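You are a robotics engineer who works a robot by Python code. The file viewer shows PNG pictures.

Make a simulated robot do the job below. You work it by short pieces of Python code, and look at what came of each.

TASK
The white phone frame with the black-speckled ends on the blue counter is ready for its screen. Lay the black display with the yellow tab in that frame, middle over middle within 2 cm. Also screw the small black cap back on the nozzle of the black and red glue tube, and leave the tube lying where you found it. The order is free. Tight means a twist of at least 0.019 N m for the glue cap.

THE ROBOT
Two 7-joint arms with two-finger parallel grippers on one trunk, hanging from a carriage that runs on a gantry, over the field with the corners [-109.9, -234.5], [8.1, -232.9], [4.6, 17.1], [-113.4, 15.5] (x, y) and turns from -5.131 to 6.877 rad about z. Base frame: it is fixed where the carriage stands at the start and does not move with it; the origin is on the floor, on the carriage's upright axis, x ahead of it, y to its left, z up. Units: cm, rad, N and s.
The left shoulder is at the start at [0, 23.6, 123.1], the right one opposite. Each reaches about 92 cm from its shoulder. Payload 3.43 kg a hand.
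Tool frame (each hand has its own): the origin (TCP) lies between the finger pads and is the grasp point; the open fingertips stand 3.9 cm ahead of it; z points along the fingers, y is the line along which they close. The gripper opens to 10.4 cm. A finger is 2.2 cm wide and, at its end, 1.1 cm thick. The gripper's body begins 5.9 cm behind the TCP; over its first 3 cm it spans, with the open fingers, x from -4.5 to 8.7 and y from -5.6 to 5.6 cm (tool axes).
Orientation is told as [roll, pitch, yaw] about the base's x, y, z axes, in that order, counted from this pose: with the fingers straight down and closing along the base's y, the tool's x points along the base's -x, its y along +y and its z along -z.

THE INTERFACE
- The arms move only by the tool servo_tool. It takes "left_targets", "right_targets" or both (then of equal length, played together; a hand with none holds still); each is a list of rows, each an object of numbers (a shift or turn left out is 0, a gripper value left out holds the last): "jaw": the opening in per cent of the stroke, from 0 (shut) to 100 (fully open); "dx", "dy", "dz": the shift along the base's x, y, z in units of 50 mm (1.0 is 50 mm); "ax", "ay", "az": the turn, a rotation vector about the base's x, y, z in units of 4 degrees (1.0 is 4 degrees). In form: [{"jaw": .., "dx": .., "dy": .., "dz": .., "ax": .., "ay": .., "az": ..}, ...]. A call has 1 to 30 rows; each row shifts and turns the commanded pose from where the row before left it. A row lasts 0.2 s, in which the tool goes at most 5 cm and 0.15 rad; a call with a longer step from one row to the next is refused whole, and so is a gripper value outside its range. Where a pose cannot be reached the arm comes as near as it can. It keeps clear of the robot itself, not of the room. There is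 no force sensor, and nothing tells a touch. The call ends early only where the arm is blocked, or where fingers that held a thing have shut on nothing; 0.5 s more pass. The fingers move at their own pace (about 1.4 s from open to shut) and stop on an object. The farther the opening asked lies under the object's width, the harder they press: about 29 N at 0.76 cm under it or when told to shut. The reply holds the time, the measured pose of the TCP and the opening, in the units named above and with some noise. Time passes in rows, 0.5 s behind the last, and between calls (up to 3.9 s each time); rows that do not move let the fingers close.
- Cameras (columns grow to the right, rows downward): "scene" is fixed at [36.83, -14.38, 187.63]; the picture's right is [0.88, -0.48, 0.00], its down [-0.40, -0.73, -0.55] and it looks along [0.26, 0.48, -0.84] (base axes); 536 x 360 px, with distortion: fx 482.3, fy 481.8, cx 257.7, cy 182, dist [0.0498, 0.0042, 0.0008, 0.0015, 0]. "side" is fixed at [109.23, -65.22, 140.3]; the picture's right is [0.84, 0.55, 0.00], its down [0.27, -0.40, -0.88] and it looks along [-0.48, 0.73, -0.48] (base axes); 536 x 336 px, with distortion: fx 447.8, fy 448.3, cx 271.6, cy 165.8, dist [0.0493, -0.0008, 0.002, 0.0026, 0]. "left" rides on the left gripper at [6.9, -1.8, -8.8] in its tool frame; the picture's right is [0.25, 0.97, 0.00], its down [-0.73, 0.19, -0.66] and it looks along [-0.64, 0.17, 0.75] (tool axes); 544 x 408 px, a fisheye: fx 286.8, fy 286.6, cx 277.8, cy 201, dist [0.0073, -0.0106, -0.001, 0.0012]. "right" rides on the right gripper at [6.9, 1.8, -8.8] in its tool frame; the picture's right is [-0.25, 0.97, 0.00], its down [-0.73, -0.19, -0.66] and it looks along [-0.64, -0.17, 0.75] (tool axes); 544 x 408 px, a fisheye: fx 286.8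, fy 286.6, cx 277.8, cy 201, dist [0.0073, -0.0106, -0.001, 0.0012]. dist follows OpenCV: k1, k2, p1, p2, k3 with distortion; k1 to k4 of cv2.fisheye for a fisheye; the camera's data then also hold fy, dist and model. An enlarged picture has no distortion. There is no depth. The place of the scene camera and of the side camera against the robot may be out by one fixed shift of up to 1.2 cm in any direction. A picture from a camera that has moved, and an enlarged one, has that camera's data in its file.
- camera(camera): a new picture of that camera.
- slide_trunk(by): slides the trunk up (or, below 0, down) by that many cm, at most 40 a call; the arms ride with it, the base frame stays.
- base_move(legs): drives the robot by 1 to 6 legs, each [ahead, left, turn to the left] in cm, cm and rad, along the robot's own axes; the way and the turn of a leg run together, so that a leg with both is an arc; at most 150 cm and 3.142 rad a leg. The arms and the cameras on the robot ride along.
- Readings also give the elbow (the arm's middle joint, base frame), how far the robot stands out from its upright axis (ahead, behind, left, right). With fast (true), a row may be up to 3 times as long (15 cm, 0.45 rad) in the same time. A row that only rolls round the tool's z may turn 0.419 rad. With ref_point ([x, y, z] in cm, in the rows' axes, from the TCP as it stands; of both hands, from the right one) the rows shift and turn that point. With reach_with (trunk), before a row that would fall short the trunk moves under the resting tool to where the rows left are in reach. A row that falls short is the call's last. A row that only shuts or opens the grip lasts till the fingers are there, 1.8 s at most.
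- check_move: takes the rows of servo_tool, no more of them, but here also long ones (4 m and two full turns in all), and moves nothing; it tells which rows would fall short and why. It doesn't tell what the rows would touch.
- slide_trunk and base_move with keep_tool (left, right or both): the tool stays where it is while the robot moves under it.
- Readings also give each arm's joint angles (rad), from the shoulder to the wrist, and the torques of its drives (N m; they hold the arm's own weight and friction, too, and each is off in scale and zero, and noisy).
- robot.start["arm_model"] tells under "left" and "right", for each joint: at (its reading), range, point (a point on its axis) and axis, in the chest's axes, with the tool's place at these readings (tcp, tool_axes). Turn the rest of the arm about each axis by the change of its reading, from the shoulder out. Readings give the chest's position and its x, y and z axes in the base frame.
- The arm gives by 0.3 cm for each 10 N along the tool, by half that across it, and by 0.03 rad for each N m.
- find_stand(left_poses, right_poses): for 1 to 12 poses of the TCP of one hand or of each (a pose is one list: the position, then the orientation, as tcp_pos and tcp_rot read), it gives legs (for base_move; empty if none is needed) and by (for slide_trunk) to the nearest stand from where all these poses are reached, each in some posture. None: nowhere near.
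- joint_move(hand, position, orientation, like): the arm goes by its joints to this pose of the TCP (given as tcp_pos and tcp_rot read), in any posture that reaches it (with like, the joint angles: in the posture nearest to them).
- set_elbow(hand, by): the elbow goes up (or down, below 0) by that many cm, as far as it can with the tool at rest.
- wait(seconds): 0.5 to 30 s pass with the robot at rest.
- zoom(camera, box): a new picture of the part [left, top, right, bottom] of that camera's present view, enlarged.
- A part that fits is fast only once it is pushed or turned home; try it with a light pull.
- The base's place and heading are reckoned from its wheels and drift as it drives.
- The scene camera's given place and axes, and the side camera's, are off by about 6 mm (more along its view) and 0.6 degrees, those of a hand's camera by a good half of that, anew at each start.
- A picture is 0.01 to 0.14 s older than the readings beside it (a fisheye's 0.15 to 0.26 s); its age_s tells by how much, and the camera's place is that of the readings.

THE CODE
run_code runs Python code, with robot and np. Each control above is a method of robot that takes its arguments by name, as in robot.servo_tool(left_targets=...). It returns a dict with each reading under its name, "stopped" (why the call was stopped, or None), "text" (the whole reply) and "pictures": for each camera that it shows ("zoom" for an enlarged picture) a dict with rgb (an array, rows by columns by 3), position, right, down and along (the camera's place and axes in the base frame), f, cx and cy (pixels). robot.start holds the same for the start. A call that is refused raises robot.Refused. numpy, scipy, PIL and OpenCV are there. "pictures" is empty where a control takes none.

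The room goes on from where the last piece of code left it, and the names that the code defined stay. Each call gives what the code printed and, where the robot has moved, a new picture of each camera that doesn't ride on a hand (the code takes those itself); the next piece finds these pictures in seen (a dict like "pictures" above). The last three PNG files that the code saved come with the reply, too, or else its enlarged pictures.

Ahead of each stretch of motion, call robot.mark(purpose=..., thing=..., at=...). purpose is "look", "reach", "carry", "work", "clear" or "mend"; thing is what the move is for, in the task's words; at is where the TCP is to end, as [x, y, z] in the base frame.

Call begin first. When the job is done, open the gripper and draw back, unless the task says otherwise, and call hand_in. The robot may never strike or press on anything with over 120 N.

Request:
begin()

```text
The code runs in /workdir/runs/start0.
clock: 0.0
left_tcp_pos: [32.52, 46.92, 97.63]
left_tcp_rot: [0.003, -0.004, 0.001]
left_grip_width: 10.38
left_joint angles: [0.62, -0.702, 1.66, 1.107, 1.847, 2.861, 1.227]
left_joint torques: [0.24, 8.59, 17.24, 10.29, 0.07, 0.06, -0.12]
left_elbow: [4.09, 26.7, 104.56]
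right_tcp_pos: [62.15, -39.39, 94.84]
right_tcp_rot: [-0.001, 0.001, 0.001]
right_grip_width: 10.39
right_joint angles: [0.25, 0.949, -0.106, 1.108, 2.121, 2.548, 1.869]
right_joint torques: [1.51, 30.06, 19.43, 13.08, -0.15, 0.06, 0.15]
right_elbow: [26.94, -30.37, 105.62]
trunk travel left (down, up): [-24.4, 39.6]
robot x, y, heading: [0.55, -0.14, 0.0]
stands out: [67.9, 17.5, 53.4, 46.0]
chest position: [0.04, -0.11, 123.07]
chest axes: [[1.0, 0.0, 0.0], [0.0, 1.0, 0.0], [0.0, 0.0, 1.0]]
at 0 s; pictures: scene, side
```

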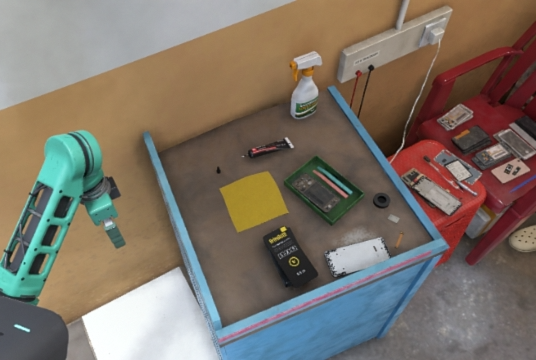

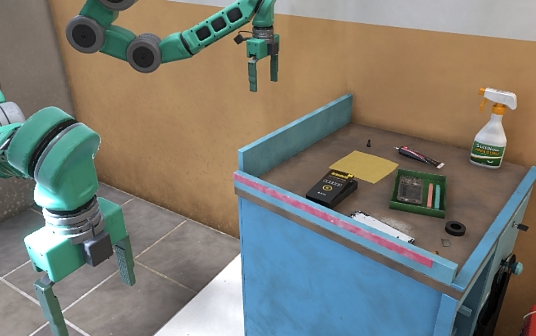

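```python
import numpy as np, cv2
from PIL import Image
print(robot.start.keys())
for k,v in robot.start.items():
    if k not in('pictures','text'): print(k,v)
for k,p in robot.start['pictures'].items():
    print(k,{a:b for a,b in p.items() if a!='rgb'})
z1=robot.zoom(camera='scene',box=[205,120,305,187])
z2=robot.zoom(camera='scene',box=[255,205,405,305])
z3=robot.zoom(camera='side',box=[355,125,455,187])
for z in (z1,z2,z3):
    print({a:b for a,b in z['pictures']['zoom'].items() if a!='rgb'}, z['pictures']['zoom']['rgb'].shape)
```

```text
dict_keys(['stopped', 'text', 'clock', 'left_tcp_pos', 'left_tcp_rot', 'left_grip_width', 'left_joint angles', 'left_joint torques', 'left_elbow', 'right_tcp_pos', 'right_tcp_rot', 'right_grip_width', 'right_joint angles', 'right_joint torques', 'right_elbow', 'trunk travel left (down, up)', 'robot x, y, heading', 'stands out', 'chest position', 'chest axes', 'pictures', 'arm_model'])
stopped None
clock 0.0
left_tcp_pos [32.52, 46.92, 97.63]
left_tcp_rot [0.003, -0.004, 0.001]
left_grip_width 10.38
left_joint angles [0.62, -0.702, 1.66, 1.107, 1.847, 2.861, 1.227]
left_joint torques [0.24, 8.59, 17.24, 10.29, 0.07, 0.06, -0.12]
left_elbow [4.09, 26.7, 104.56]
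right_tcp_pos [62.15, -39.39, 94.84]
right_tcp_rot [-0.001, 0.001, 0.001]
right_grip_width 10.39
right_joint angles [0.25, 0.949, -0.106, 1.108, 2.121, 2.548, 1.869]
right_joint torques [1.51, 30.06, 19.43, 13.08, -0.15, 0.06, 0.15]
right_elbow [26.94, -30.37, 105.62]
trunk travel left (down, up) [-24.4, 39.6]
robot x, y, heading [0.55, -0.14, 0.0]
stands out [67.9, 17.5, 53.4, 46.0]
chest position [0.04, -0.11, 123.07]
chest axes [[1.0, 0.0, 0.0], [0.0, 1.0, 0.0], [0.0, 0.0, 1.0]]
arm_model {'left': {'at': [0.61942, -0.70215, 1.65998, 1.10689, 1.84691, 2.8599, 1.22732], 'range': [[-1.8675, 1.8675], [-1.15192, 2.16421], [-0.45379, 1.65806], [0.03491, 2.56563], [-2.86234, 2.86234], [-2.86234, 2.86234], [-3.00197, 3.00197]], 'point': [[0.0, 23.59, 10.28], [0.0, 23.59, 0.0], [-8.5, 17.53, -12.34], [4.02, 26.46, -18.58], [14.11, 33.65, -16.17], [32.47, 46.75, -4.03], [32.49, 46.76, -11.03]], 'axis': [[0.0, 0.0, 1.0], [0.5806, -0.8142, 0.0], [0.5806, -0.8142, 0.0], [0.5806, -0.8142, 0.0], [-0.7169, -0.5112, -0.4741], [-0.8172, -0.2928, 0.4964], [-0.0037, -0.0026, 1.0]], 'slides': [False, False, False, False, False, False, False], 'tcp': [32.55, 46.8, -25.47], 'tool_axes': [[-1.0, 0.0001, -0.0036], [0.0001, 1.0, 0.0026], [0.0037, 0.0026, -1.0]]}, 'right': {'at': [0.24993, 0.94981, -0.10577, 1.10759, 2.12005, 2.54783, 1.86942], 'range': [[-1.8675, 1.8675], [-1.15192, 2.16421], [-0.45379, 1.65806], [0.03491, 2.56563], [-2.86234, 2.86234], [-2.86234, 2.86234], [-3.00197, 3.00197]], 'point': [[0.0, -23.59, 10.28], [0.0, -23.59, 0.0], [12.74, -26.84, -9.41], [26.87, -30.45, -17.35], [39.06, -33.56, -16.35], [62.09, -39.45, -6.84], [62.1, -39.44, -13.84]], 'axis': [[0.0, 0.0, -1.0], [-0.2474, -0.9689, 0.0], [-0.2474, -0.9689, 0.0], [-0.2474, -0.9689, 0.0], [0.8995, -0.2297, 0.3716],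 [0.8277, 0.2552, -0.4998], [0.0003, 0.0003, -1.0]], 'slides': [False, False, False, False, False, False, False], 'tcp': [62.1, -39.44, -28.29], 'tool_axes': [[-1.0, -0.0004, -0.0003], [-0.0004, 1.0, 0.0002], [0.0003, 0.0003, -1.0]]}}
scene {'position': array([ 36.83, -14.38, 187.63]), 'right': array([ 0.8775, -0.4795,  0.    ]), 'down': array([-0.4011, -0.7341, -0.548 ]), 'along': array([ 0.2627,  0.4809, -0.8365]), 'f': 482.3, 'cx': 257.7, 'cy': 182.0, 'fy': 481.8, 'dist': array([0.0498, 0.0042, 0.0008, 0.0015, 0.    ]), 'model': 'radial', 'age_s': 0.025}
right {'position': array([ 55.13, -37.64, 103.69]), 'right': array([2.512e-01, 9.679e-01, 4.000e-04]), 'down': array([ 0.7292, -0.1895,  0.6575]), 'along': array([ 0.6365, -0.1649, -0.7535]), 'f': 286.8, 'cx': 277.8, 'cy': 201.0, 'fy': 286.6, 'dist': array([ 0.0073, -0.0106, -0.001 ,  0.0012]), 'model': 'fisheye', 'age_s': 0.187}
left {'position': array([ 25.72,  44.98, 106.32]), 'right': array([-0.2544,  0.9671,  0.0014]), 'down': array([0.7279, 0.1905, 0.6588]), 'along': array([ 0.6368,  0.1687, -0.7524]), 'f': 286.8, 'cx': 277.8, 'cy': 201.0, 'fy': 286.6, 'dist': array([ 0.0073, -0.0106, -0.001 ,  0.0012]), 'model': 'fisheye', 'age_s': 0.219}
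side {'position': array([109.23, -65.22, 140.3 ]), 'right': array([0.8351, 0.5501, 0.    ]), 'down': array([ 0.266 , -0.4038, -0.8753]), 'along': array([-0.4815,  0.731 , -0.4835]), 'f': 447.8, 'cx': 271.6, 'cy': 165.8, 'fy': 448.3, 'dist': array([ 0.0493, -0.0008,  0.002 ,  0.0026,  0.    ]), 'model': 'radial', 'age_s': 0.02}
{'position': array([ 36.83, -14.38, 187.63]), 'right': array([ 0.8775, -0.4795,  0.    ]), 'down': array([-0.4011, -0.7341, -0.548 ]), 'along': array([ 0.2627,  0.4809, -0.8365]), 'f': 2572.5, 'cx': 282.5, 'cy': 330.8, 'age_s': 0.025} (357, 536, 3)
{'position': array([ 36.83, -14.38, 187.63]), 'right': array([ 0.8775, -0.4795,  0.    ]), 'down': array([-0.4011, -0.7341, -0.548 ]), 'along': array([ 0.2627,  0.4809, -0.8365]), 'f': 1726.2, 'cx': 10.9, 'cy': -81.8, 'age_s': 0.025} (357, 536, 3)
{'position': array([109.23, -65.22, 140.3 ]), 'right': array([0.8351, 0.5501, 0.    ]), 'down': array([ 0.266 , -0.4038, -0.8753]), 'along': array([-0.4815,  0.731 , -0.4835]), 'f': 2405.4, 'cx': -442.5, 'cy': 218.4, 'age_s': 0.02} (332, 536, 3)
at 0 s; pictures: 002_zoom.png, 003_zoom.png, 004_zoom.png
```

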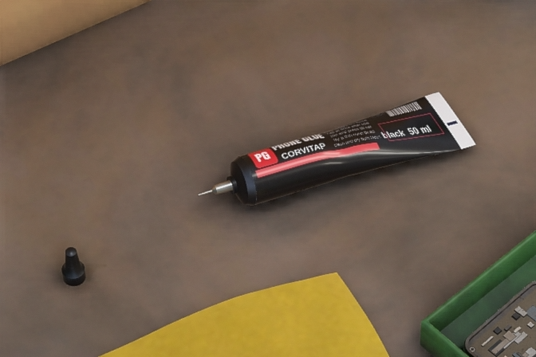

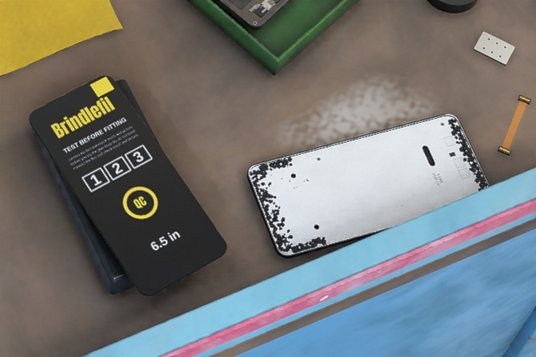

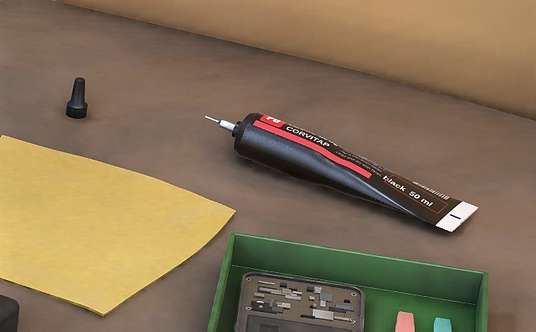

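```python
def Z(cam,box):
    return robot.zoom(camera=cam,box=box)['pictures']['zoom']
def save(p,name,scale=2,grid=True):
    im=Image.fromarray(p['rgb']); im=im.resize((im.width*scale,im.height*scale),Image.LANCZOS)
    a=np.array(im).copy()
    if grid:
        for x in range(0,p['rgb'].shape[1],50):
            cv2.line(a,(x*scale,0),(x*scale,8),(0,255,255),1); cv2.putText(a,str(x),(x*scale+2,20),0,0.4,(0,255,255),1)
        for y in range(0,p['rgb'].shape[0],50):
            cv2.line(a,(0,y*scale),(8,y*scale),(0,255,255),1); cv2.putText(a,str(y),(10,y*scale+4),0,0.4,(0,255,255),1)
    Image.fromarray(a).save(name)
zs_d=Z('side',[292,155,382,212])
zs_f=Z('side',[338,195,428,252])
zc_d=Z('scene',[243,223,343,290])
save(zs_d,'a.png');save(zs_f,'b.png');save(zc_d,'c.png')
```

```text
at 0 s; pictures: a.png, b.png, c.png
```

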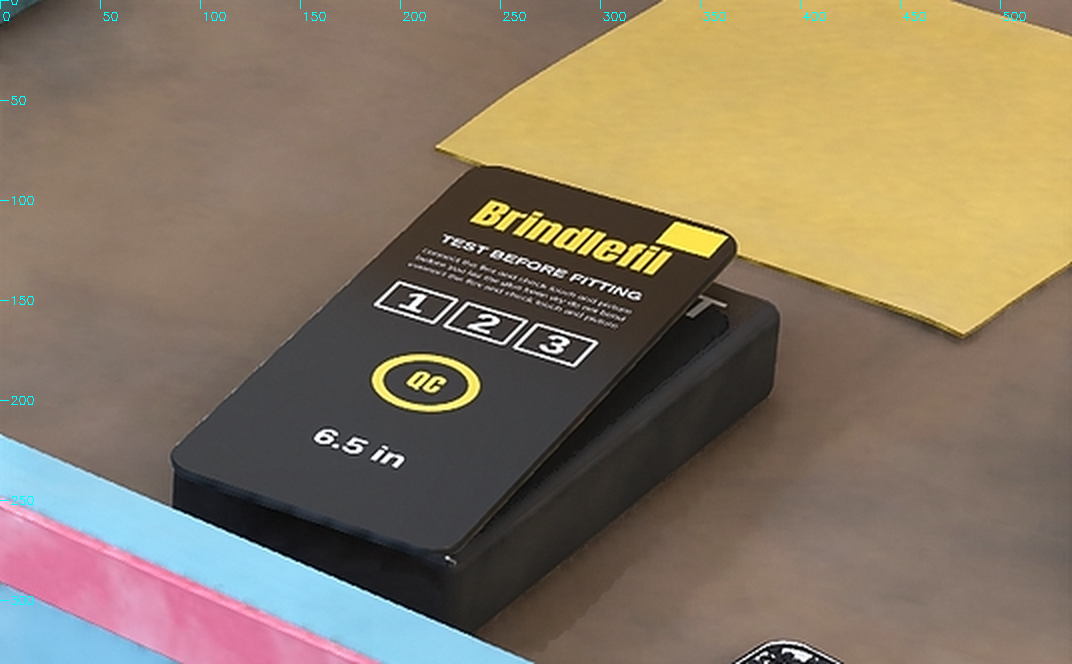

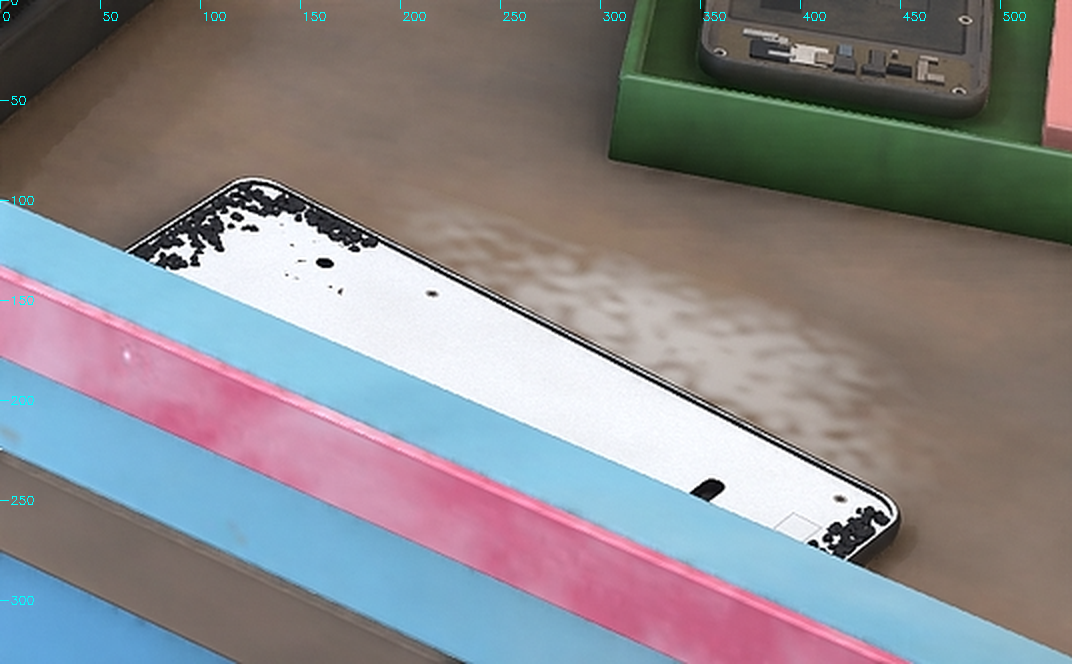

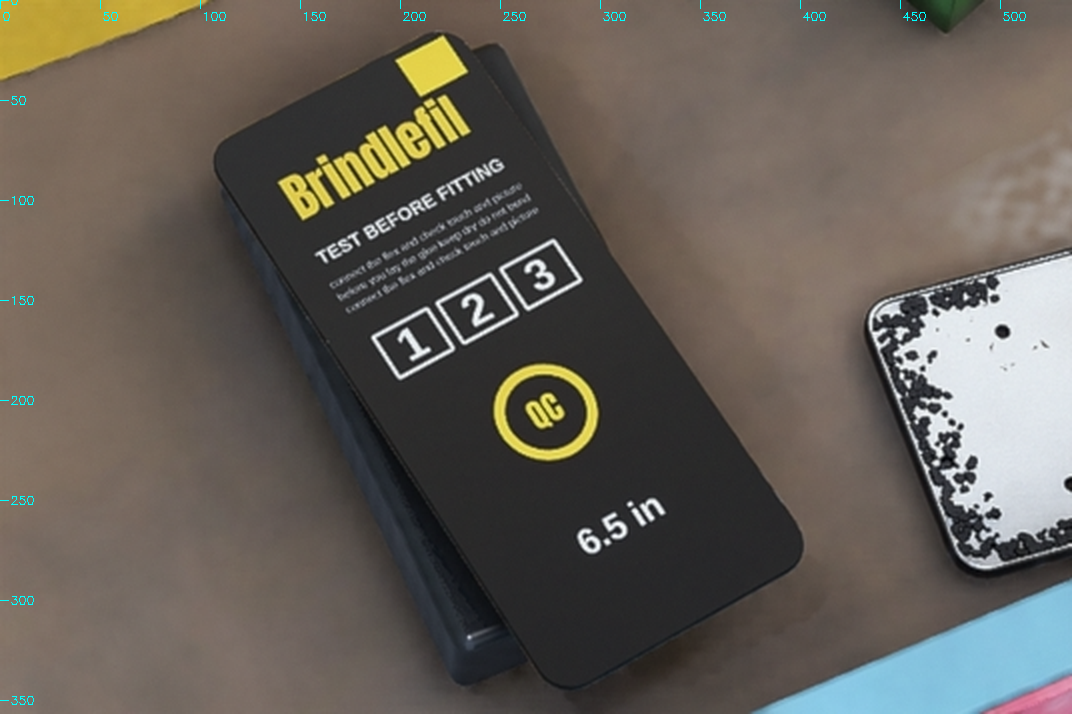

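```python
def ray(p,u,v):
    fx=p['f']; fy=p.get('fy',fx)
    K=np.array([[fx,0,p['cx']],[0,fy,p['cy']],[0,0,1.]])
    pt=np.array([[[u,v]]],float)
    if p.get('model')=='fisheye':
        x,y=cv2.fisheye.undistortPoints(pt,K,np.array(p['dist'],float)).ravel()
    elif 'dist' in p:
        x,y=cv2.undistortPoints(pt,K,np.array(p['dist'],float)).ravel()
    else:
        x,y=(u-p['cx'])/fx,(v-p['cy'])/fy
    d=np.array(p['right'])*x+np.array(p['down'])*y+np.array(p['along'])
    return np.array(p['position'],float),d/np.linalg.norm(d)
def proj(p,P):
    P=np.atleast_2d(np.array(P,float))-np.array(p['position'])
    c=np.stack([P@np.array(p['right']),P@np.array(p['down']),P@np.array(p['along'])],1)
    fx=p['f']; fy=p.get('fy',fx)
    K=np.array([[fx,0,p['cx']],[0,fy,p['cy']],[0,0,1.]])
    if p.get('model')=='fisheye':
        return cv2.fisheye.projectPoints(c[None],np.zeros(3),np.zeros(3),K,np.array(p['dist'],float))[0].reshape(-1,2)
    return cv2.projectPoints(c,np.zeros(3),np.zeros(3),K,np.array(p.get('dist',np.zeros(5)),float))[0].reshape(-1,2)
def tri(*obs):
    A=np.zeros((3,3));b=np.zeros(3);rs=[]
    for p,u,v in obs:
        o,d=ray(p,u,v);M=np.eye(3)-np.outer(d,d);A+=M;b+=M@o;rs.append((o,M))
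    X=np.linalg.solve(A,b)
    return X.round(2),[round(float(np.linalg.norm(M@(X-o))),2) for o,M in rs]
def onz(p,u,v,z):
    o,d=ray(p,u,v);return (o+d*(z-o[2])/d[2]).round(2)
np.set_printoptions(suppress=True,precision=3,linewidth=150)
print('QC',tri((zs_d,426/2,382/2),(zc_d,546/2,412/2)))
print('tab',tri((zs_d,693/2,238/2),(zc_d,431/2,66/2)))
print('1',tri((zs_d,410/2,302/2),(zc_d,413/2,343/2)))
print('3',tri((zs_d,556/2,345/2),(zc_d,541/2,275/2)))
print('6.5',tri((zs_d,338/2,450/2),(zc_d,609/2,546/2)))
print('B',tri((zs_d,470/2,222/2),(zc_d,300/2,221/2)))
z1p=z1['pictures']['zoom'];z2p=z2['pictures']['zoom'];z3p=z3['pictures']['zoom']
print('cap top',tri((z1p,71,250),(z3p,80,79)))
print('cap base',tri((z1p,74.5,277),(z3p,76,113)))
print('needle tip',tri((z1p,198,195),(z3p,205,116)))
print('tail a',tri((z1p,439,92),(z3p,478,207)))
print('tail b',tri((z1p,476,144),(z3p,452,232)))
print('cloth corner',tri((z1p,337,272),(z3p,236,210)))
print('frame hole',tri((z2p,293.5,175.5),(zs_f,324/2,263/2)))
print('frame hole2',tri((z2p,319,158.5),(zs_f,432/2,293/2)))
print('frame hole3',tri((z2p,443,125),(zs_f,840/2,498/2)))
S=robot.start['pictures']['scene'];D=robot.start['pictures']['side']
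save(S,'a.png',3);save(D,'b.png',3)
save(robot.start['pictures']['left'],'c.png',2)
```

```text
QC (array([67.49, 23.39, 80.22]), [0.32, 0.32])
tab (array([69.69, 32.24, 80.22]), [0.38, 0.38])
1 (array([65.67, 26.25, 80.24]), [0.27, 0.27])
3 (array([69.15, 26.37, 80.2 ]), [0.33, 0.33])
6.5 (array([67.11, 20.02, 80.12]), [0.34, 0.34])
B (array([65.04, 30.26, 80.12]), [0.37, 0.37])
cap top (array([64.23, 58.22, 78.79]), [0.5, 0.5])
cap base (array([64.22, 58.09, 76.59]), [0.55, 0.55])
needle tip (array([71.8 , 58.53, 78.3 ]), [0.51, 0.51])
tail a (array([87.27, 59.55, 76.51]), [0.49, 0.49])
tail b (array([87.01, 55.22, 76.89]), [0.46, 0.46])
cloth corner (array([76.35, 51.63, 76.69]), [0.46, 0.46])
frame hole (array([78.85, 21.13, 76.9 ]), [0.26, 0.26])
frame hole2 (array([81.13, 21.35, 76.93]), [0.25, 0.25])
frame hole3 (array([90.35, 19.27, 76.96]), [0.25, 0.25])
at 0 s; pictures: a.png, b.png, c.png
```

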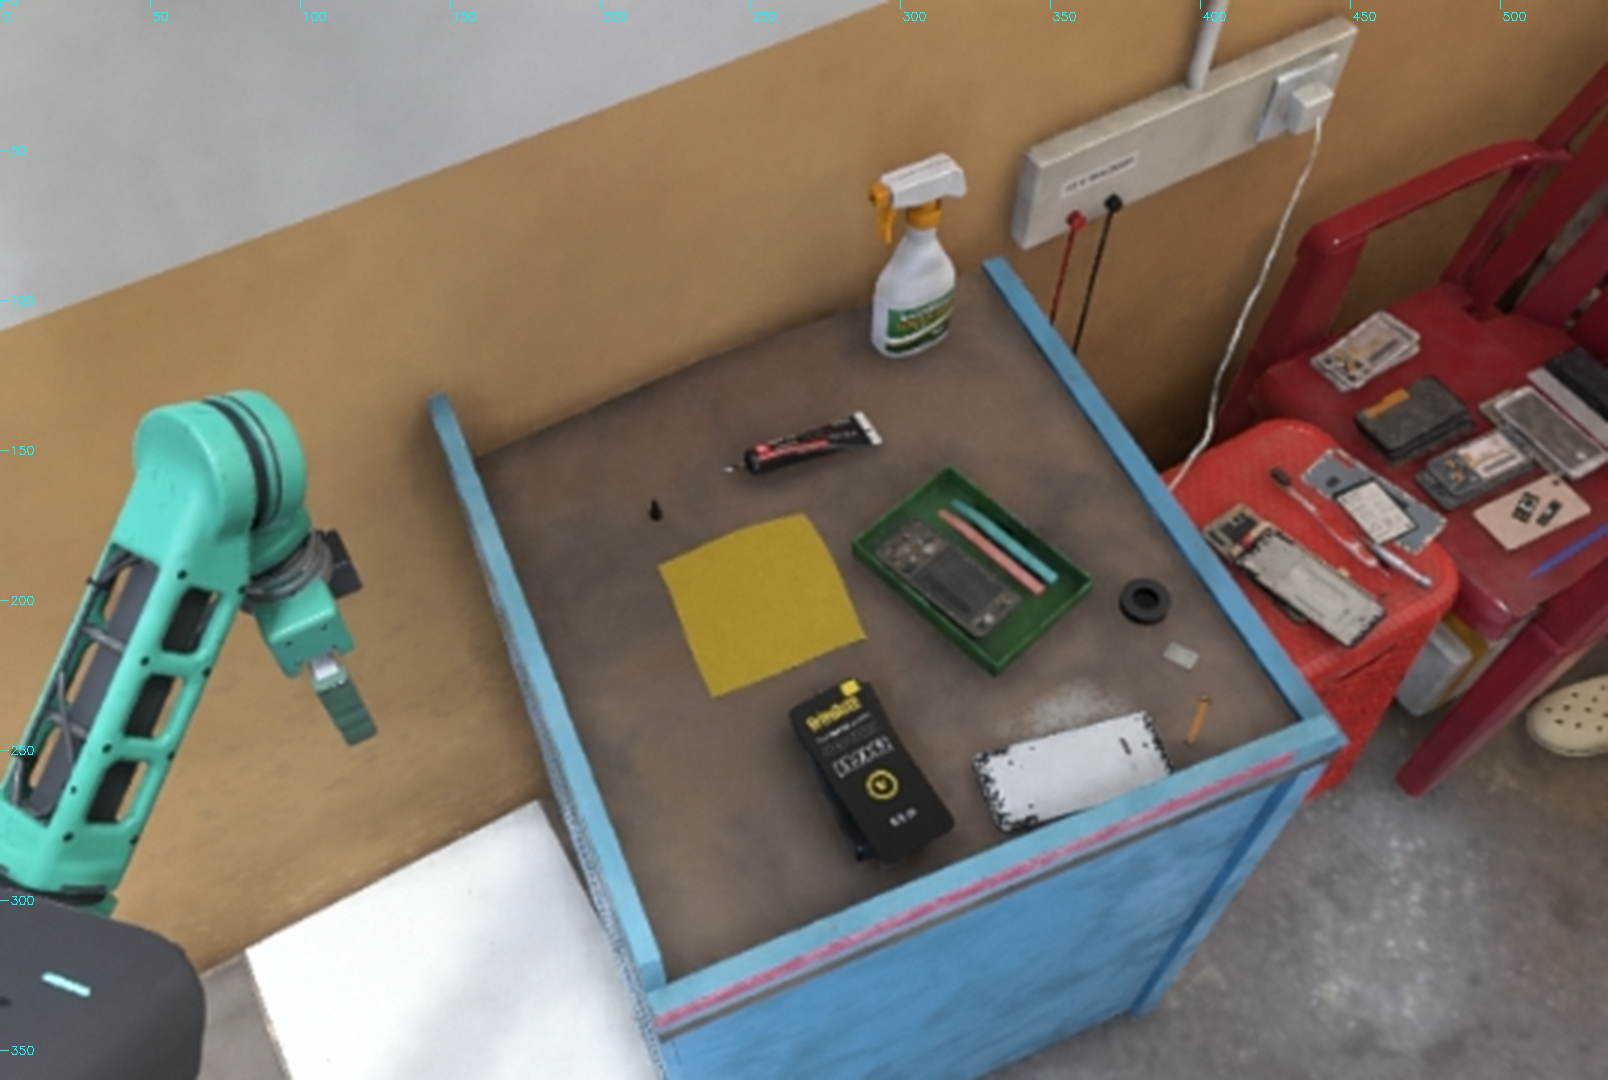

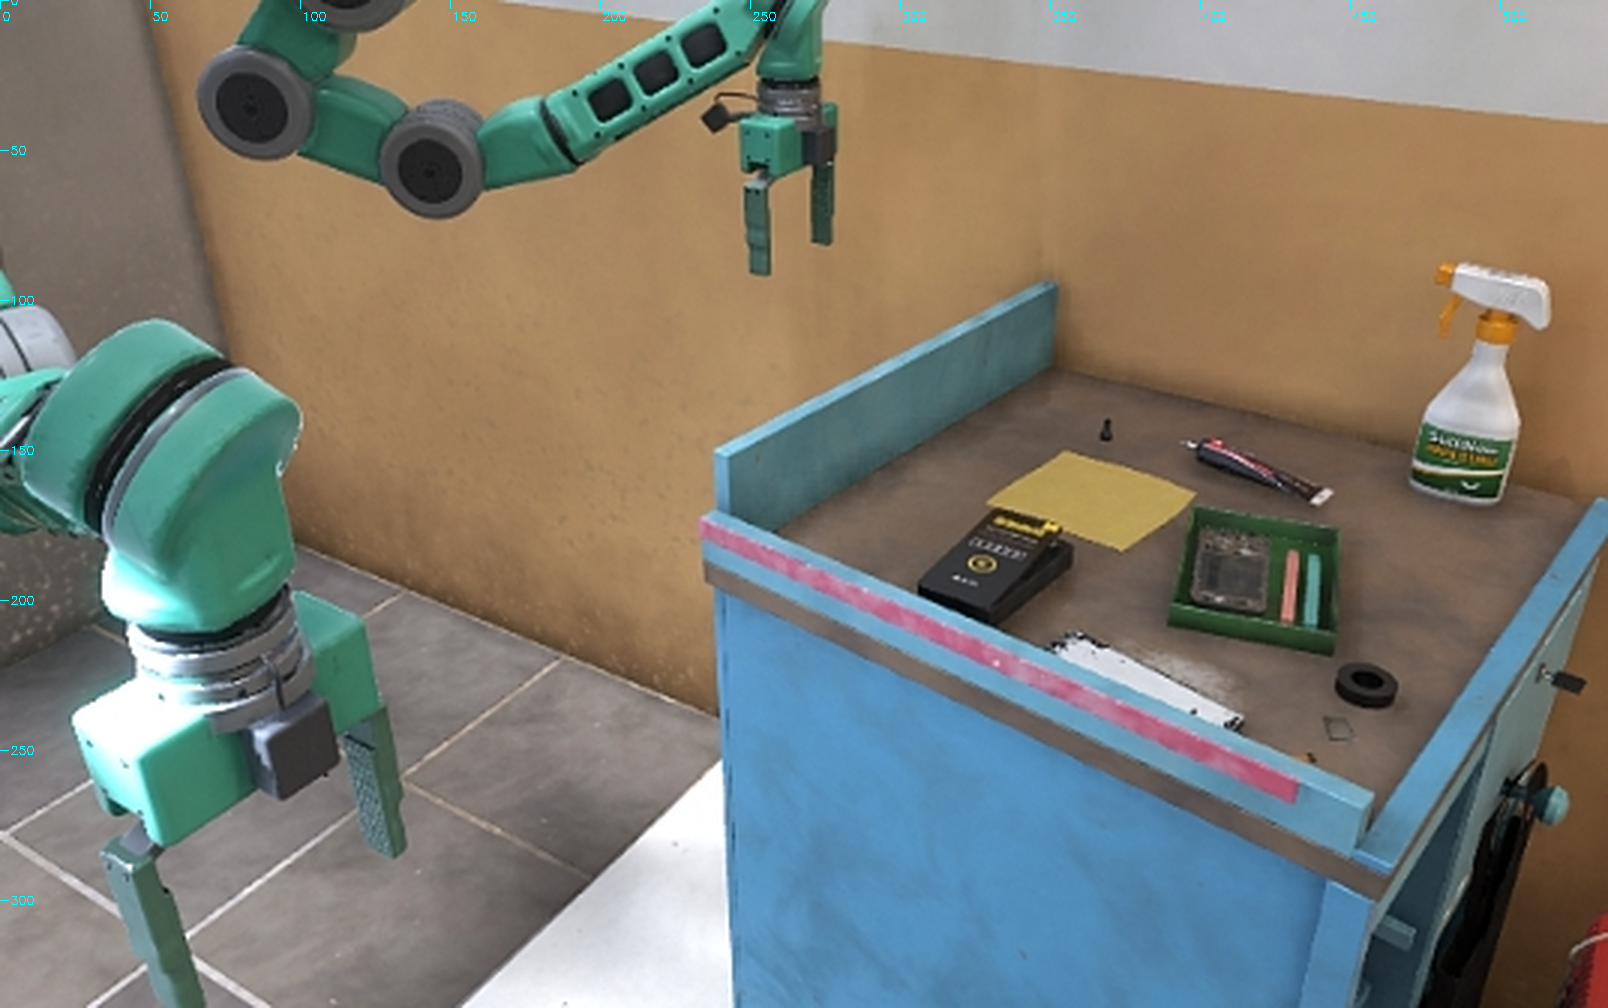

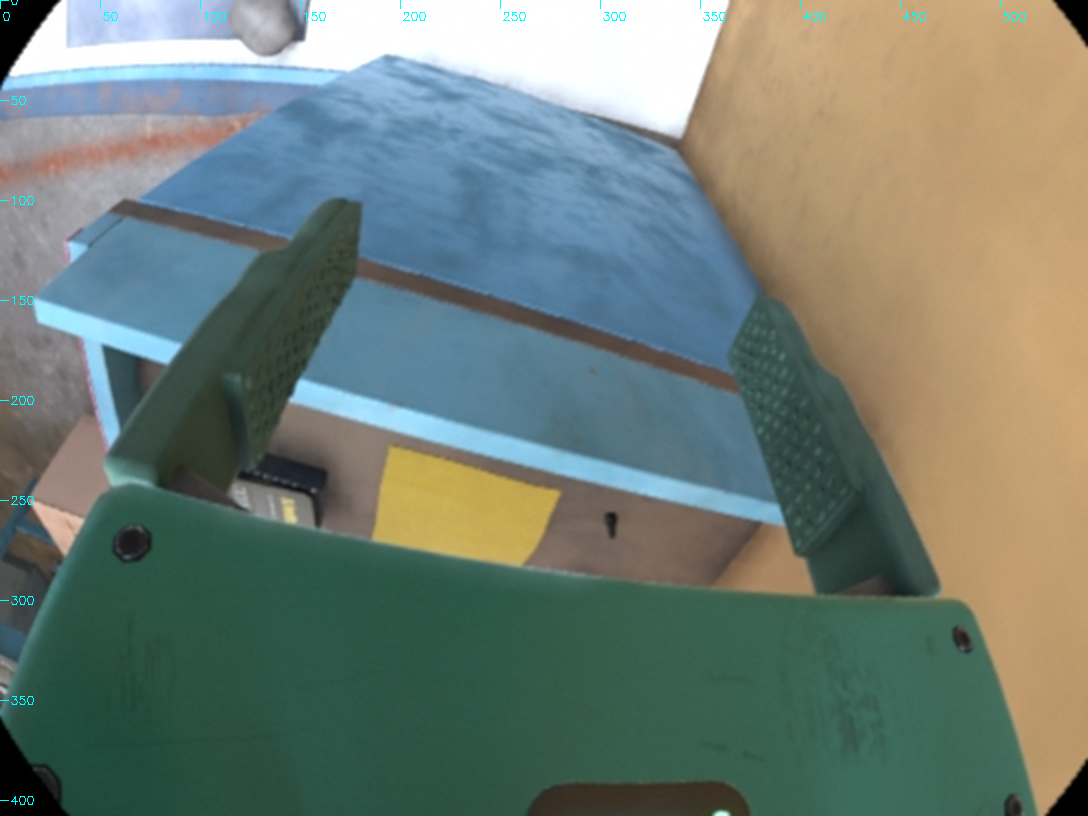

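```python
L0=robot.start['pictures']['left'];R0=robot.start['pictures']['right']
print('left rim far top',tri((S,437/3,396/3),(D,1051/3,282/3)))
print('left rim near top',tri((S,648/3,962/3),(D,721/3,450/3)))
print('front rim right top outer',tri((S,1346/3,738/3),(D,1361/3,811/3)))
print('front rim right top inner',tri((S,1327/3,713/3),(D,1372/3,793/3)))
print('right rim far top inner',tri((S,982/3,262/3),(D,1595/3,497/3)))
print('bottle nozzle',tri((S,877/3,192/3),(D,1443/3,272/3)))
print('tray c1',tri((S,852/3,540/3),(D,1194/3,507/3)))
print('tray c2',tri((S,948/3,467/3),(D,1338/3,527/3)))
print('tray c3',tri((S,1093/3,578/3),(D,1335/3,632/3)))
print('tray c4',tri((S,996/3,660/3),(D,1170/3,603/3)))
print('cloth',tri((S,659/3,566/3),(D,1065/3,451/3)),tri((S,659/3,566/3),(D,1065/3,451/3),(L0,560/2,491/2)))
print('cloth',tri((S,713/3,697/3),(D,986/3,502/3)),tri((S,713/3,697/3),(D,986/3,502/3),(L0,388/2,447/2)))
print('wall foot',onz(S,480/3,458/3,76.5),onz(S,870/3,305/3,76.5),onz(D,1055/3,368/3,76.5),onz(D,1400/3,452/3,76.5))
print('L fingertips',proj(D,[[32.52,46.92-5.75,93.73],[32.52,46.92+5.75,93.73]])*3,proj(S,[[32.52,46.92-5.75,93.73],[32.52,46.92+5.75,93.73]])*3)
print('R fingertips',proj(D,[[62.15,-39.39-5.75,90.94],[62.15,-39.39+5.75,90.94]])*3)
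zc_c=Z('scene',[200,152,254,188]); zs_c=Z('side',[358,128,412,162]); zl_c=Z('left',[275,240,335,285])
save(zc_c,'a.png');save(zs_c,'b.png');save(zl_c,'c.png')
```

```text
left rim far top (array([50.32, 72.58, 86.78]), [0.59, 0.59])
left rim near top (array([44.43, 17.54, 87.01]), [0.41, 0.41])
front rim right top outer (array([101.76,   8.7 ,  81.28]), [0.1, 0.1])
front rim right top inner (array([101.95,  11.13,  81.11]), [0.03, 0.03])
right rim far top inner (array([108.07,  70.06,  77.38]), [0.49, 0.49])
bottle nozzle (array([91.38, 66.01, 97.78]), [0.38, 0.38])
tray c1 (array([78.04, 45.86, 78.39]), [0.37, 0.37])
tray c2 (array([90.09, 48.56, 78.7 ]), [0.53, 0.53])
tray c3 (array([94.46, 31.87, 78.73]), [0.24, 0.24])
tray c4 (array([82.24, 28.96, 78.67]), [0.08, 0.08])
cloth (array([61.96, 52.89, 76.69]), [0.52, 0.52]) (array([61.68, 54.3 , 75.53]), [1.0, 0.72, 0.59])
cloth (array([60.11, 38.66, 76.71]), [0.5, 0.5]) (array([59.91, 39.77, 75.65]), [0.91, 0.66, 0.53])
wall foot [51.99 71.76 76.5 ] [94.71 70.78 76.5 ] [52.01 73.4  76.5 ] [90.8 72.7 76.5]
L fingertips [[760.68  275.834]
 [822.224 245.622]] [[348.824 719.073]
 [297.074 598.619]]
R fingertips [[ 185.539 1002.324]
 [ 388.742  846.816]]
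at 0 s; pictures: a.png, b.png, c.png
```

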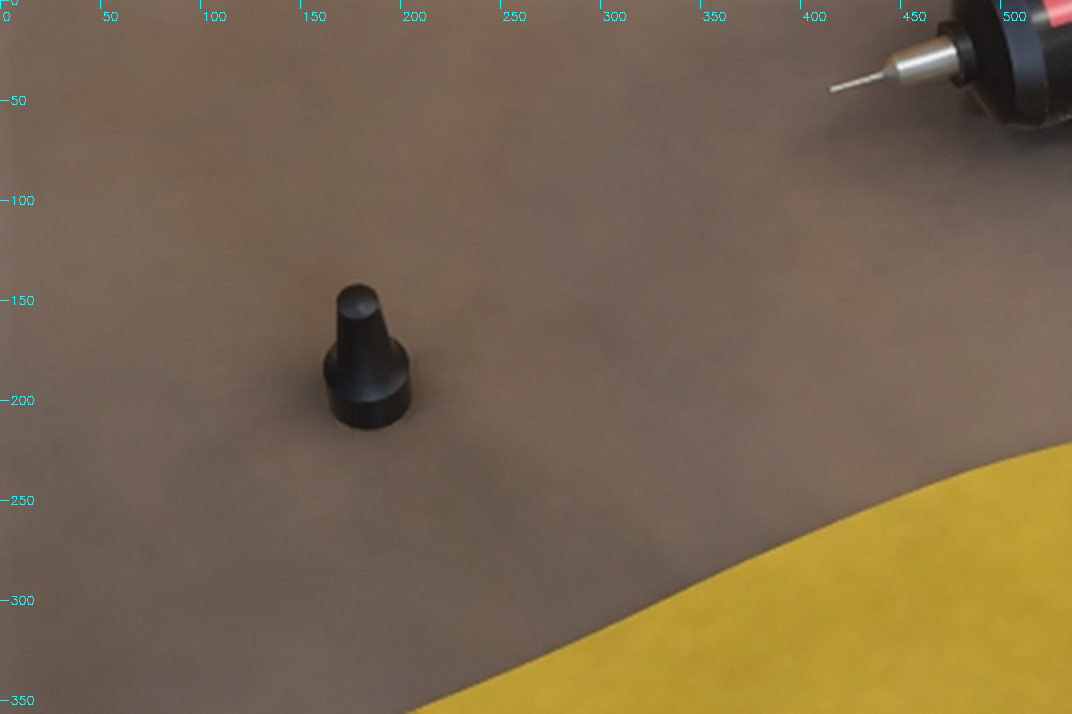

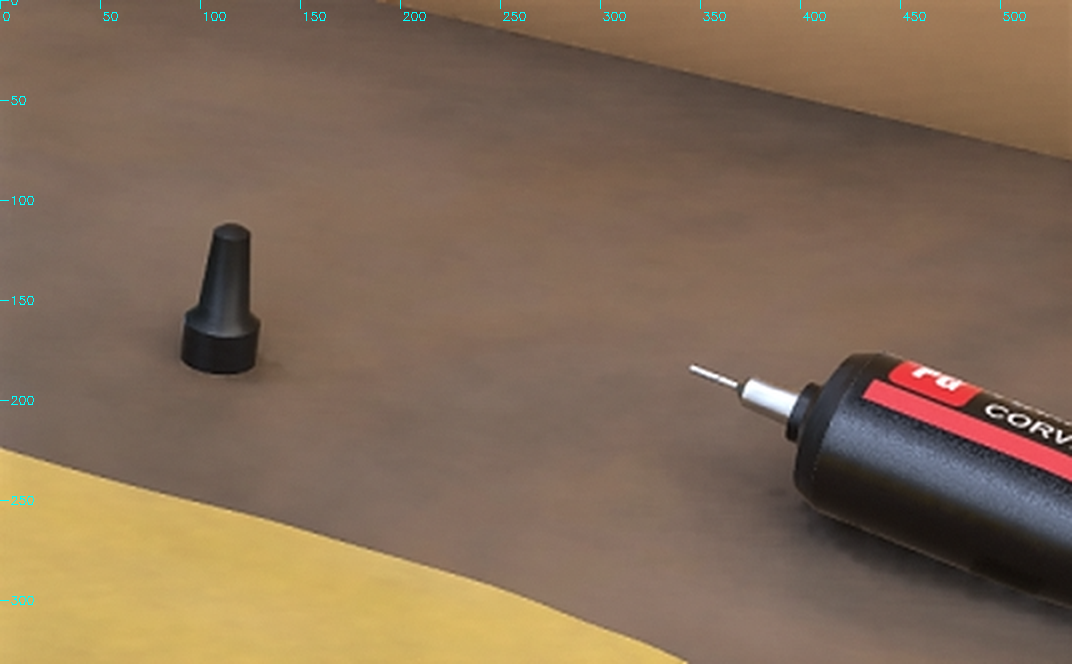

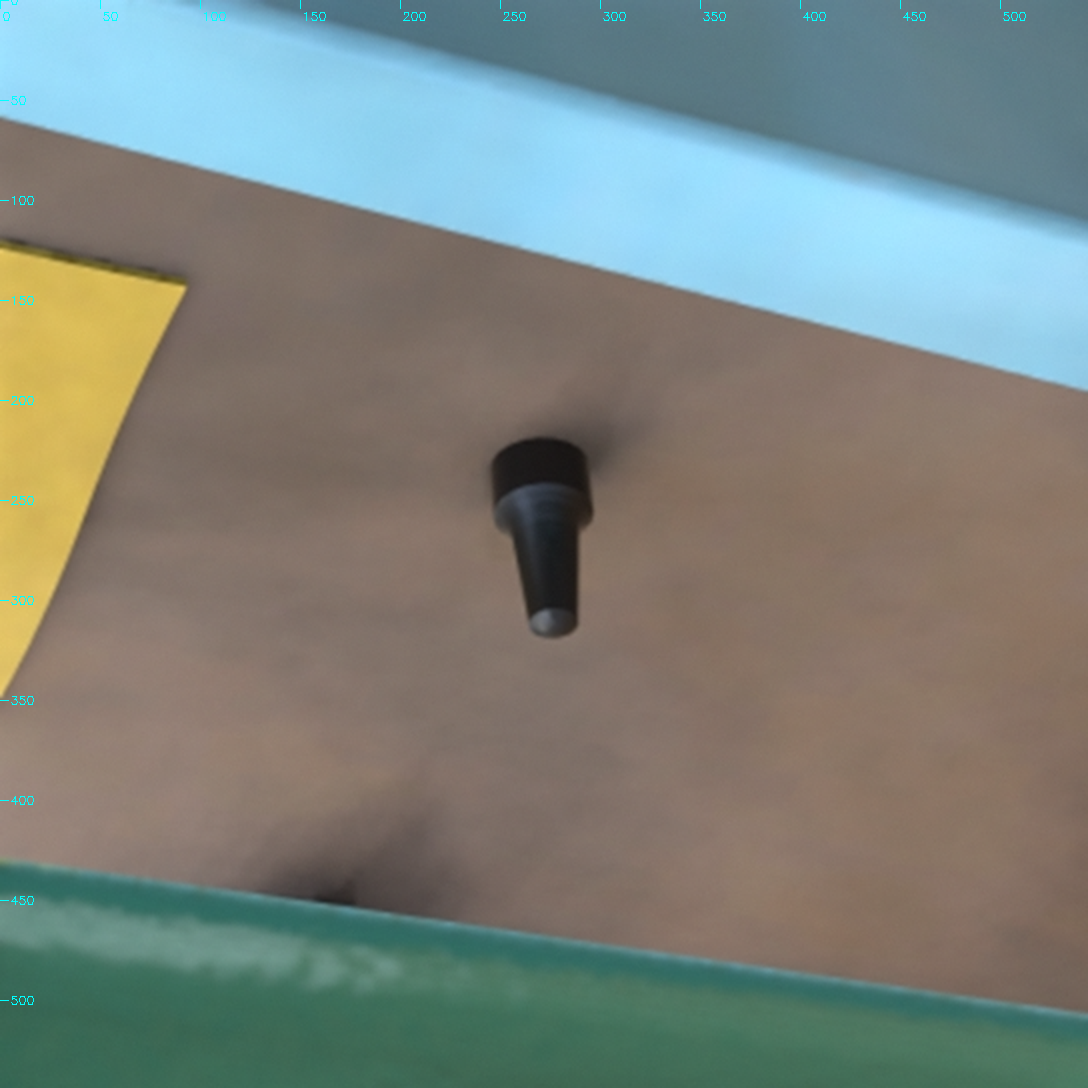

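```python
zc_f=Z('scene',[315,225,405,285]); zc_r=Z('scene',[385,210,475,270]); zs_r=Z('side',[405,240,495,297])
save(zc_f,'a.png');save(zc_r,'b.png');save(zs_r,'c.png')
```

```text
at 0 s; pictures: a.png, b.png, c.png
```

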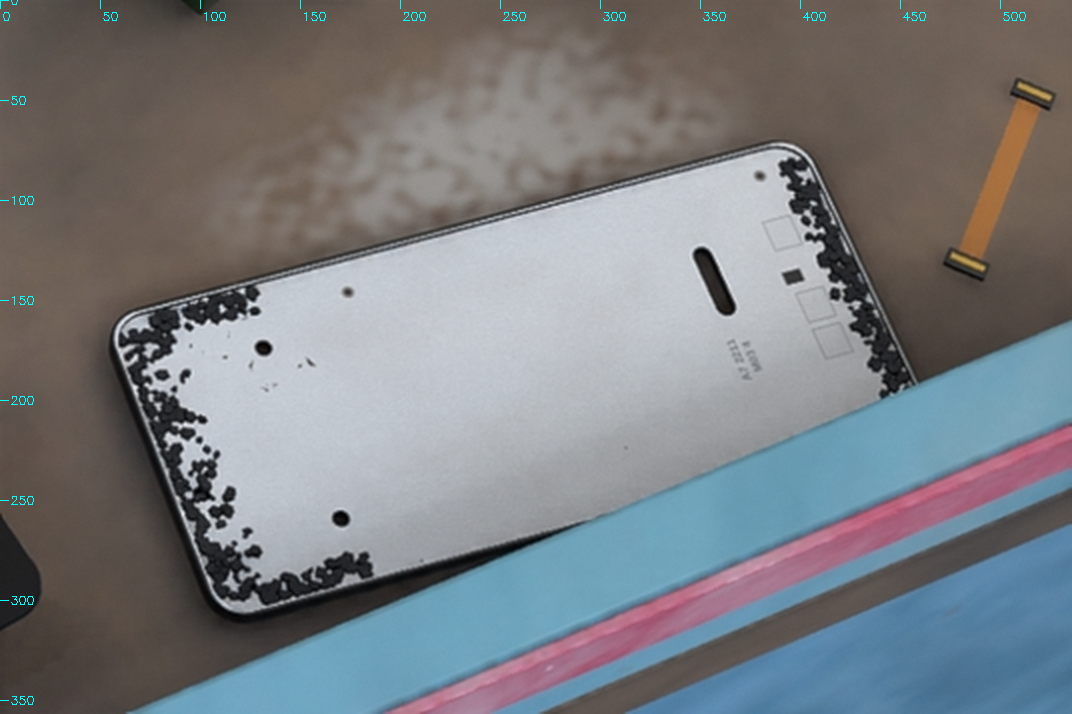

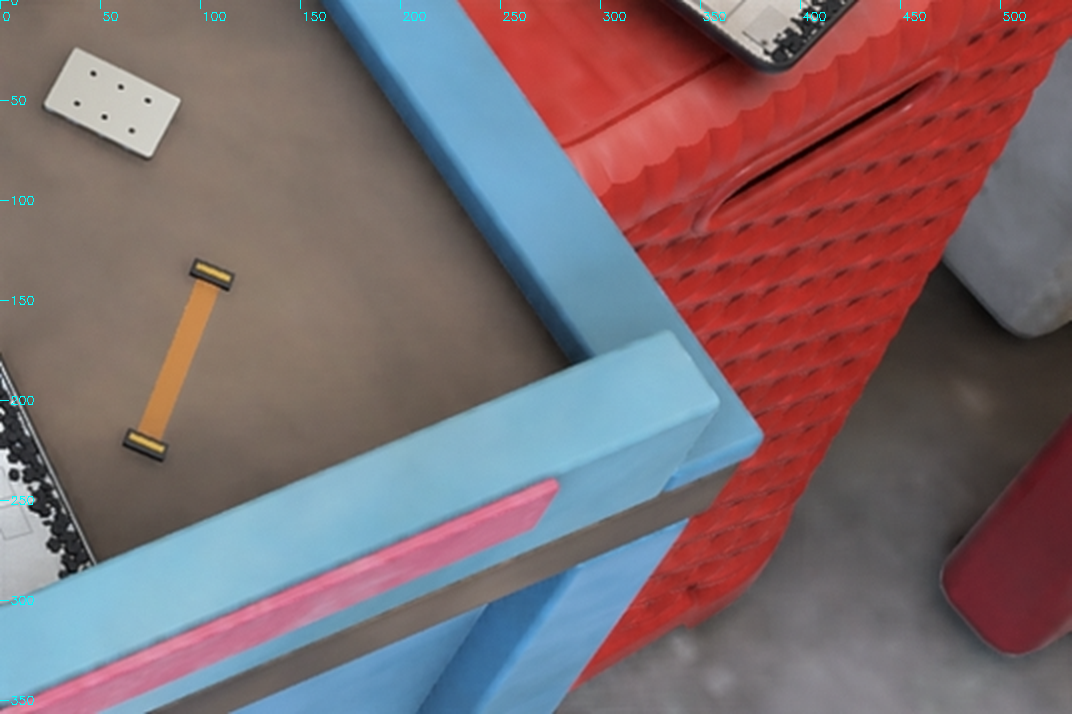

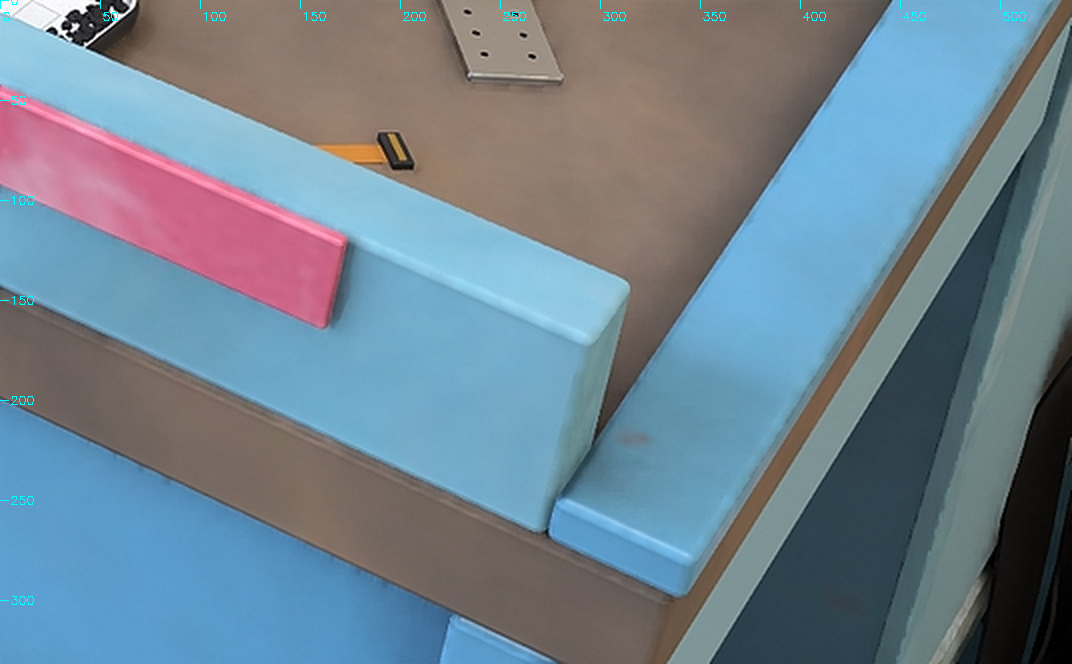

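```python
zc_l=Z('scene',[180,295,270,355]); zs_l=Z('side',[215,138,305,195])
save(zc_l,'a.png');save(zs_l,'b.png');save(R0,'c.png')
```

```text
at 0 s; pictures: a.png, b.png, c.png
```

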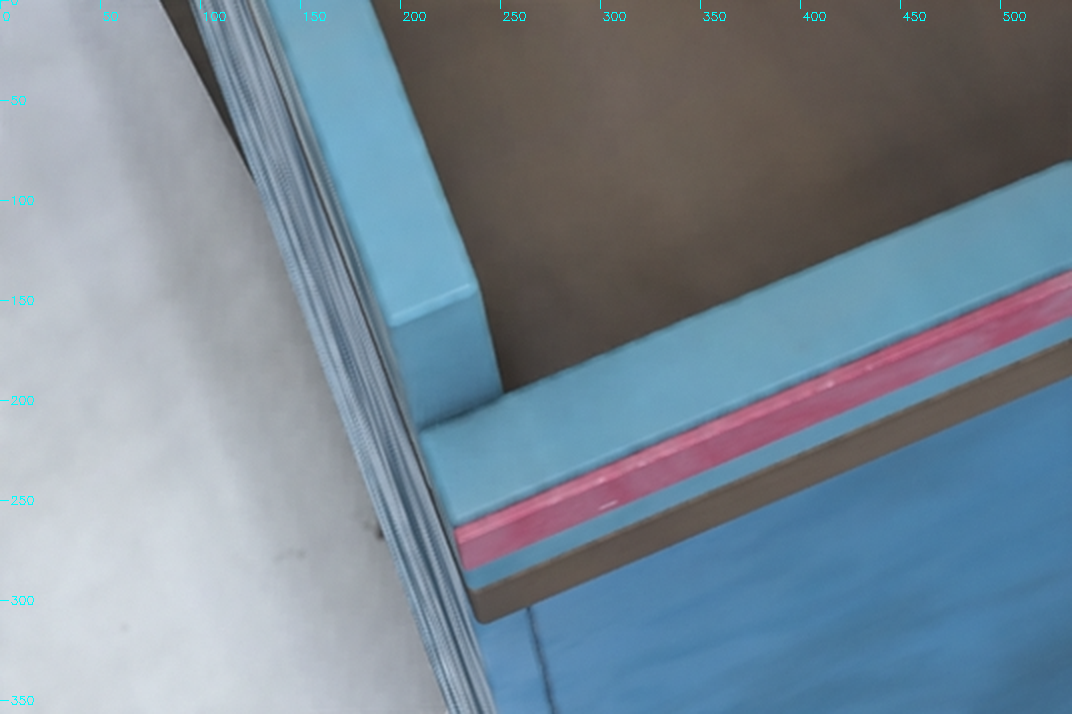

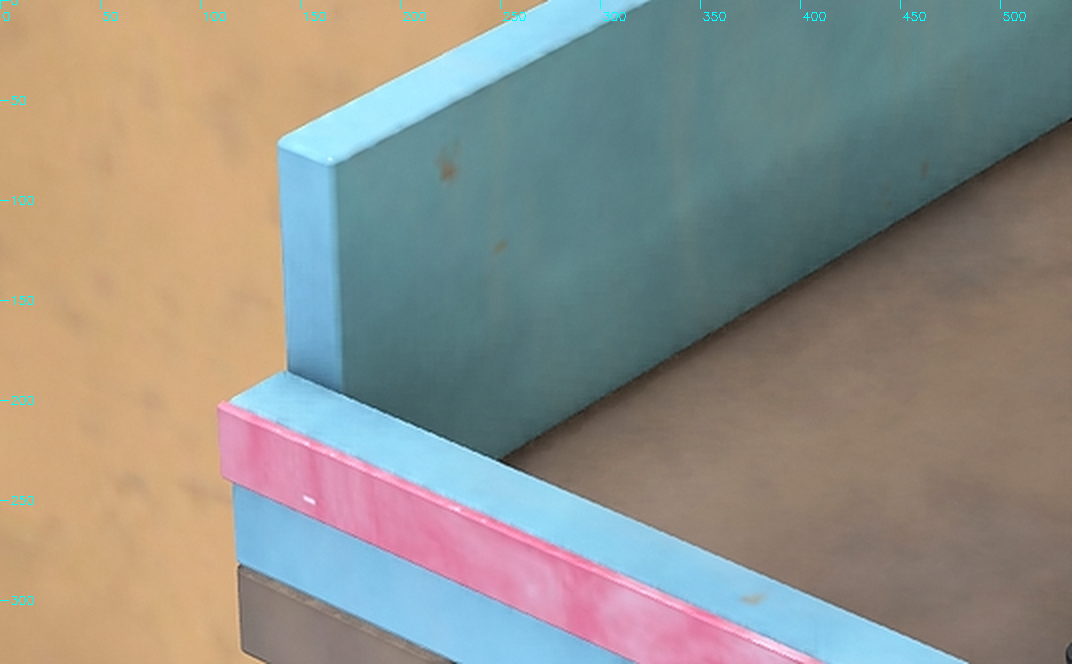

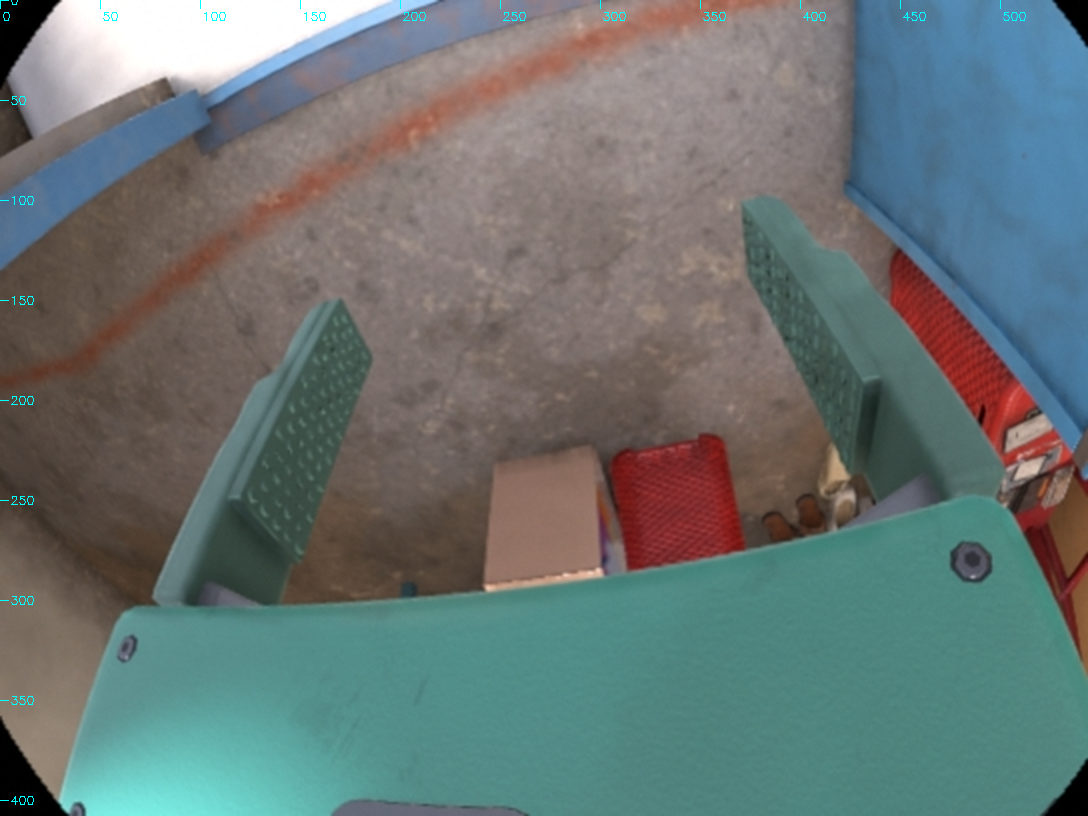

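```python
zs_lg=Z('side',[213,36,309,96]); zc_lg=Z('scene',[65,192,155,252]); zs_rg=Z('side',[0,226,175,336])
save(zs_lg,'a.png');save(zc_lg,'b.png');save(zs_rg,'c.png')
print('rim inner top R',tri((zc_r,668/2,329/2),(zs_r,629/2,283/2)),'outer',tri((zc_r,716/2,402/2),(zs_r,588/2,342/2)))
print('rim inner top L',tri((zc_l,502/2,395/2),(zs_l,343/2,392/2)))
print('pink',tri((zc_r,556/2,480/2),(zs_r,346/2,238/2)))
print('flex',tri((zc_r,213/2,273/2),(zs_r,396/2,148/2)))
for uv in [(135,308),(765,143),(813,160),(916,380),(112,345),(213,590),(262,611),(560,523)]:
    print(uv,onz(zc_f,uv[0]/2,uv[1]/2,77.05))
for uv in [(130,712),(600,516),(1071,320)]:
    print('rim',onz(zc_f,uv[0]/2,uv[1]/2,81.25))
for uv in [(228,138),(425,36),(467,48),(797,525),(217,175),(535,670),(590,684),(785,577)]:
    print('disp',onz(zc_d,uv[0]/2,uv[1]/2,80.2))
```

```text
rim inner top R (array([101.95,  11.38,  80.87]), [0.14, 0.14]) outer (array([101.74,   9.62,  80.78]), [0.12, 0.12])
rim inner top L (array([45.35, 17.35, 80.85]), [0.41, 0.41])
pink (array([97.65,  9.8 , 80.95]), [0.14, 0.14])
flex (array([96.83, 18.19, 76.68]), [0.2, 0.2])
(135, 308) [76.69 22.95 77.05]
(765, 143) [90.62 19.73 77.05]
(813, 160) [91.28 18.92 77.05]
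(916, 380) [90.08 13.76 77.05]
(112, 345) [75.8  22.47 77.05]
(213, 590) [74.64 16.9  77.05]
(262, 611) [75.26 16.04 77.05]
(560, 523) [81.71 14.7  77.05]
rim [70.39 14.38 81.25]
rim [80.78 13.34 81.25]
rim [91.61 12.25 81.25]
disp [64.3 32.6 80.2]
disp [69.66 32.72 80.2 ]
disp [70.37 31.97 80.2 ]
disp [70.74 18.17 80.2 ]
disp [63.61 31.89 80.2 ]
disp [63.89 18.06 80.2 ]
disp [64.78 17.21 80.2 ]
disp [69.85 17.26 80.2 ]
at 0 s; pictures: a.png, b.png, c.png
```

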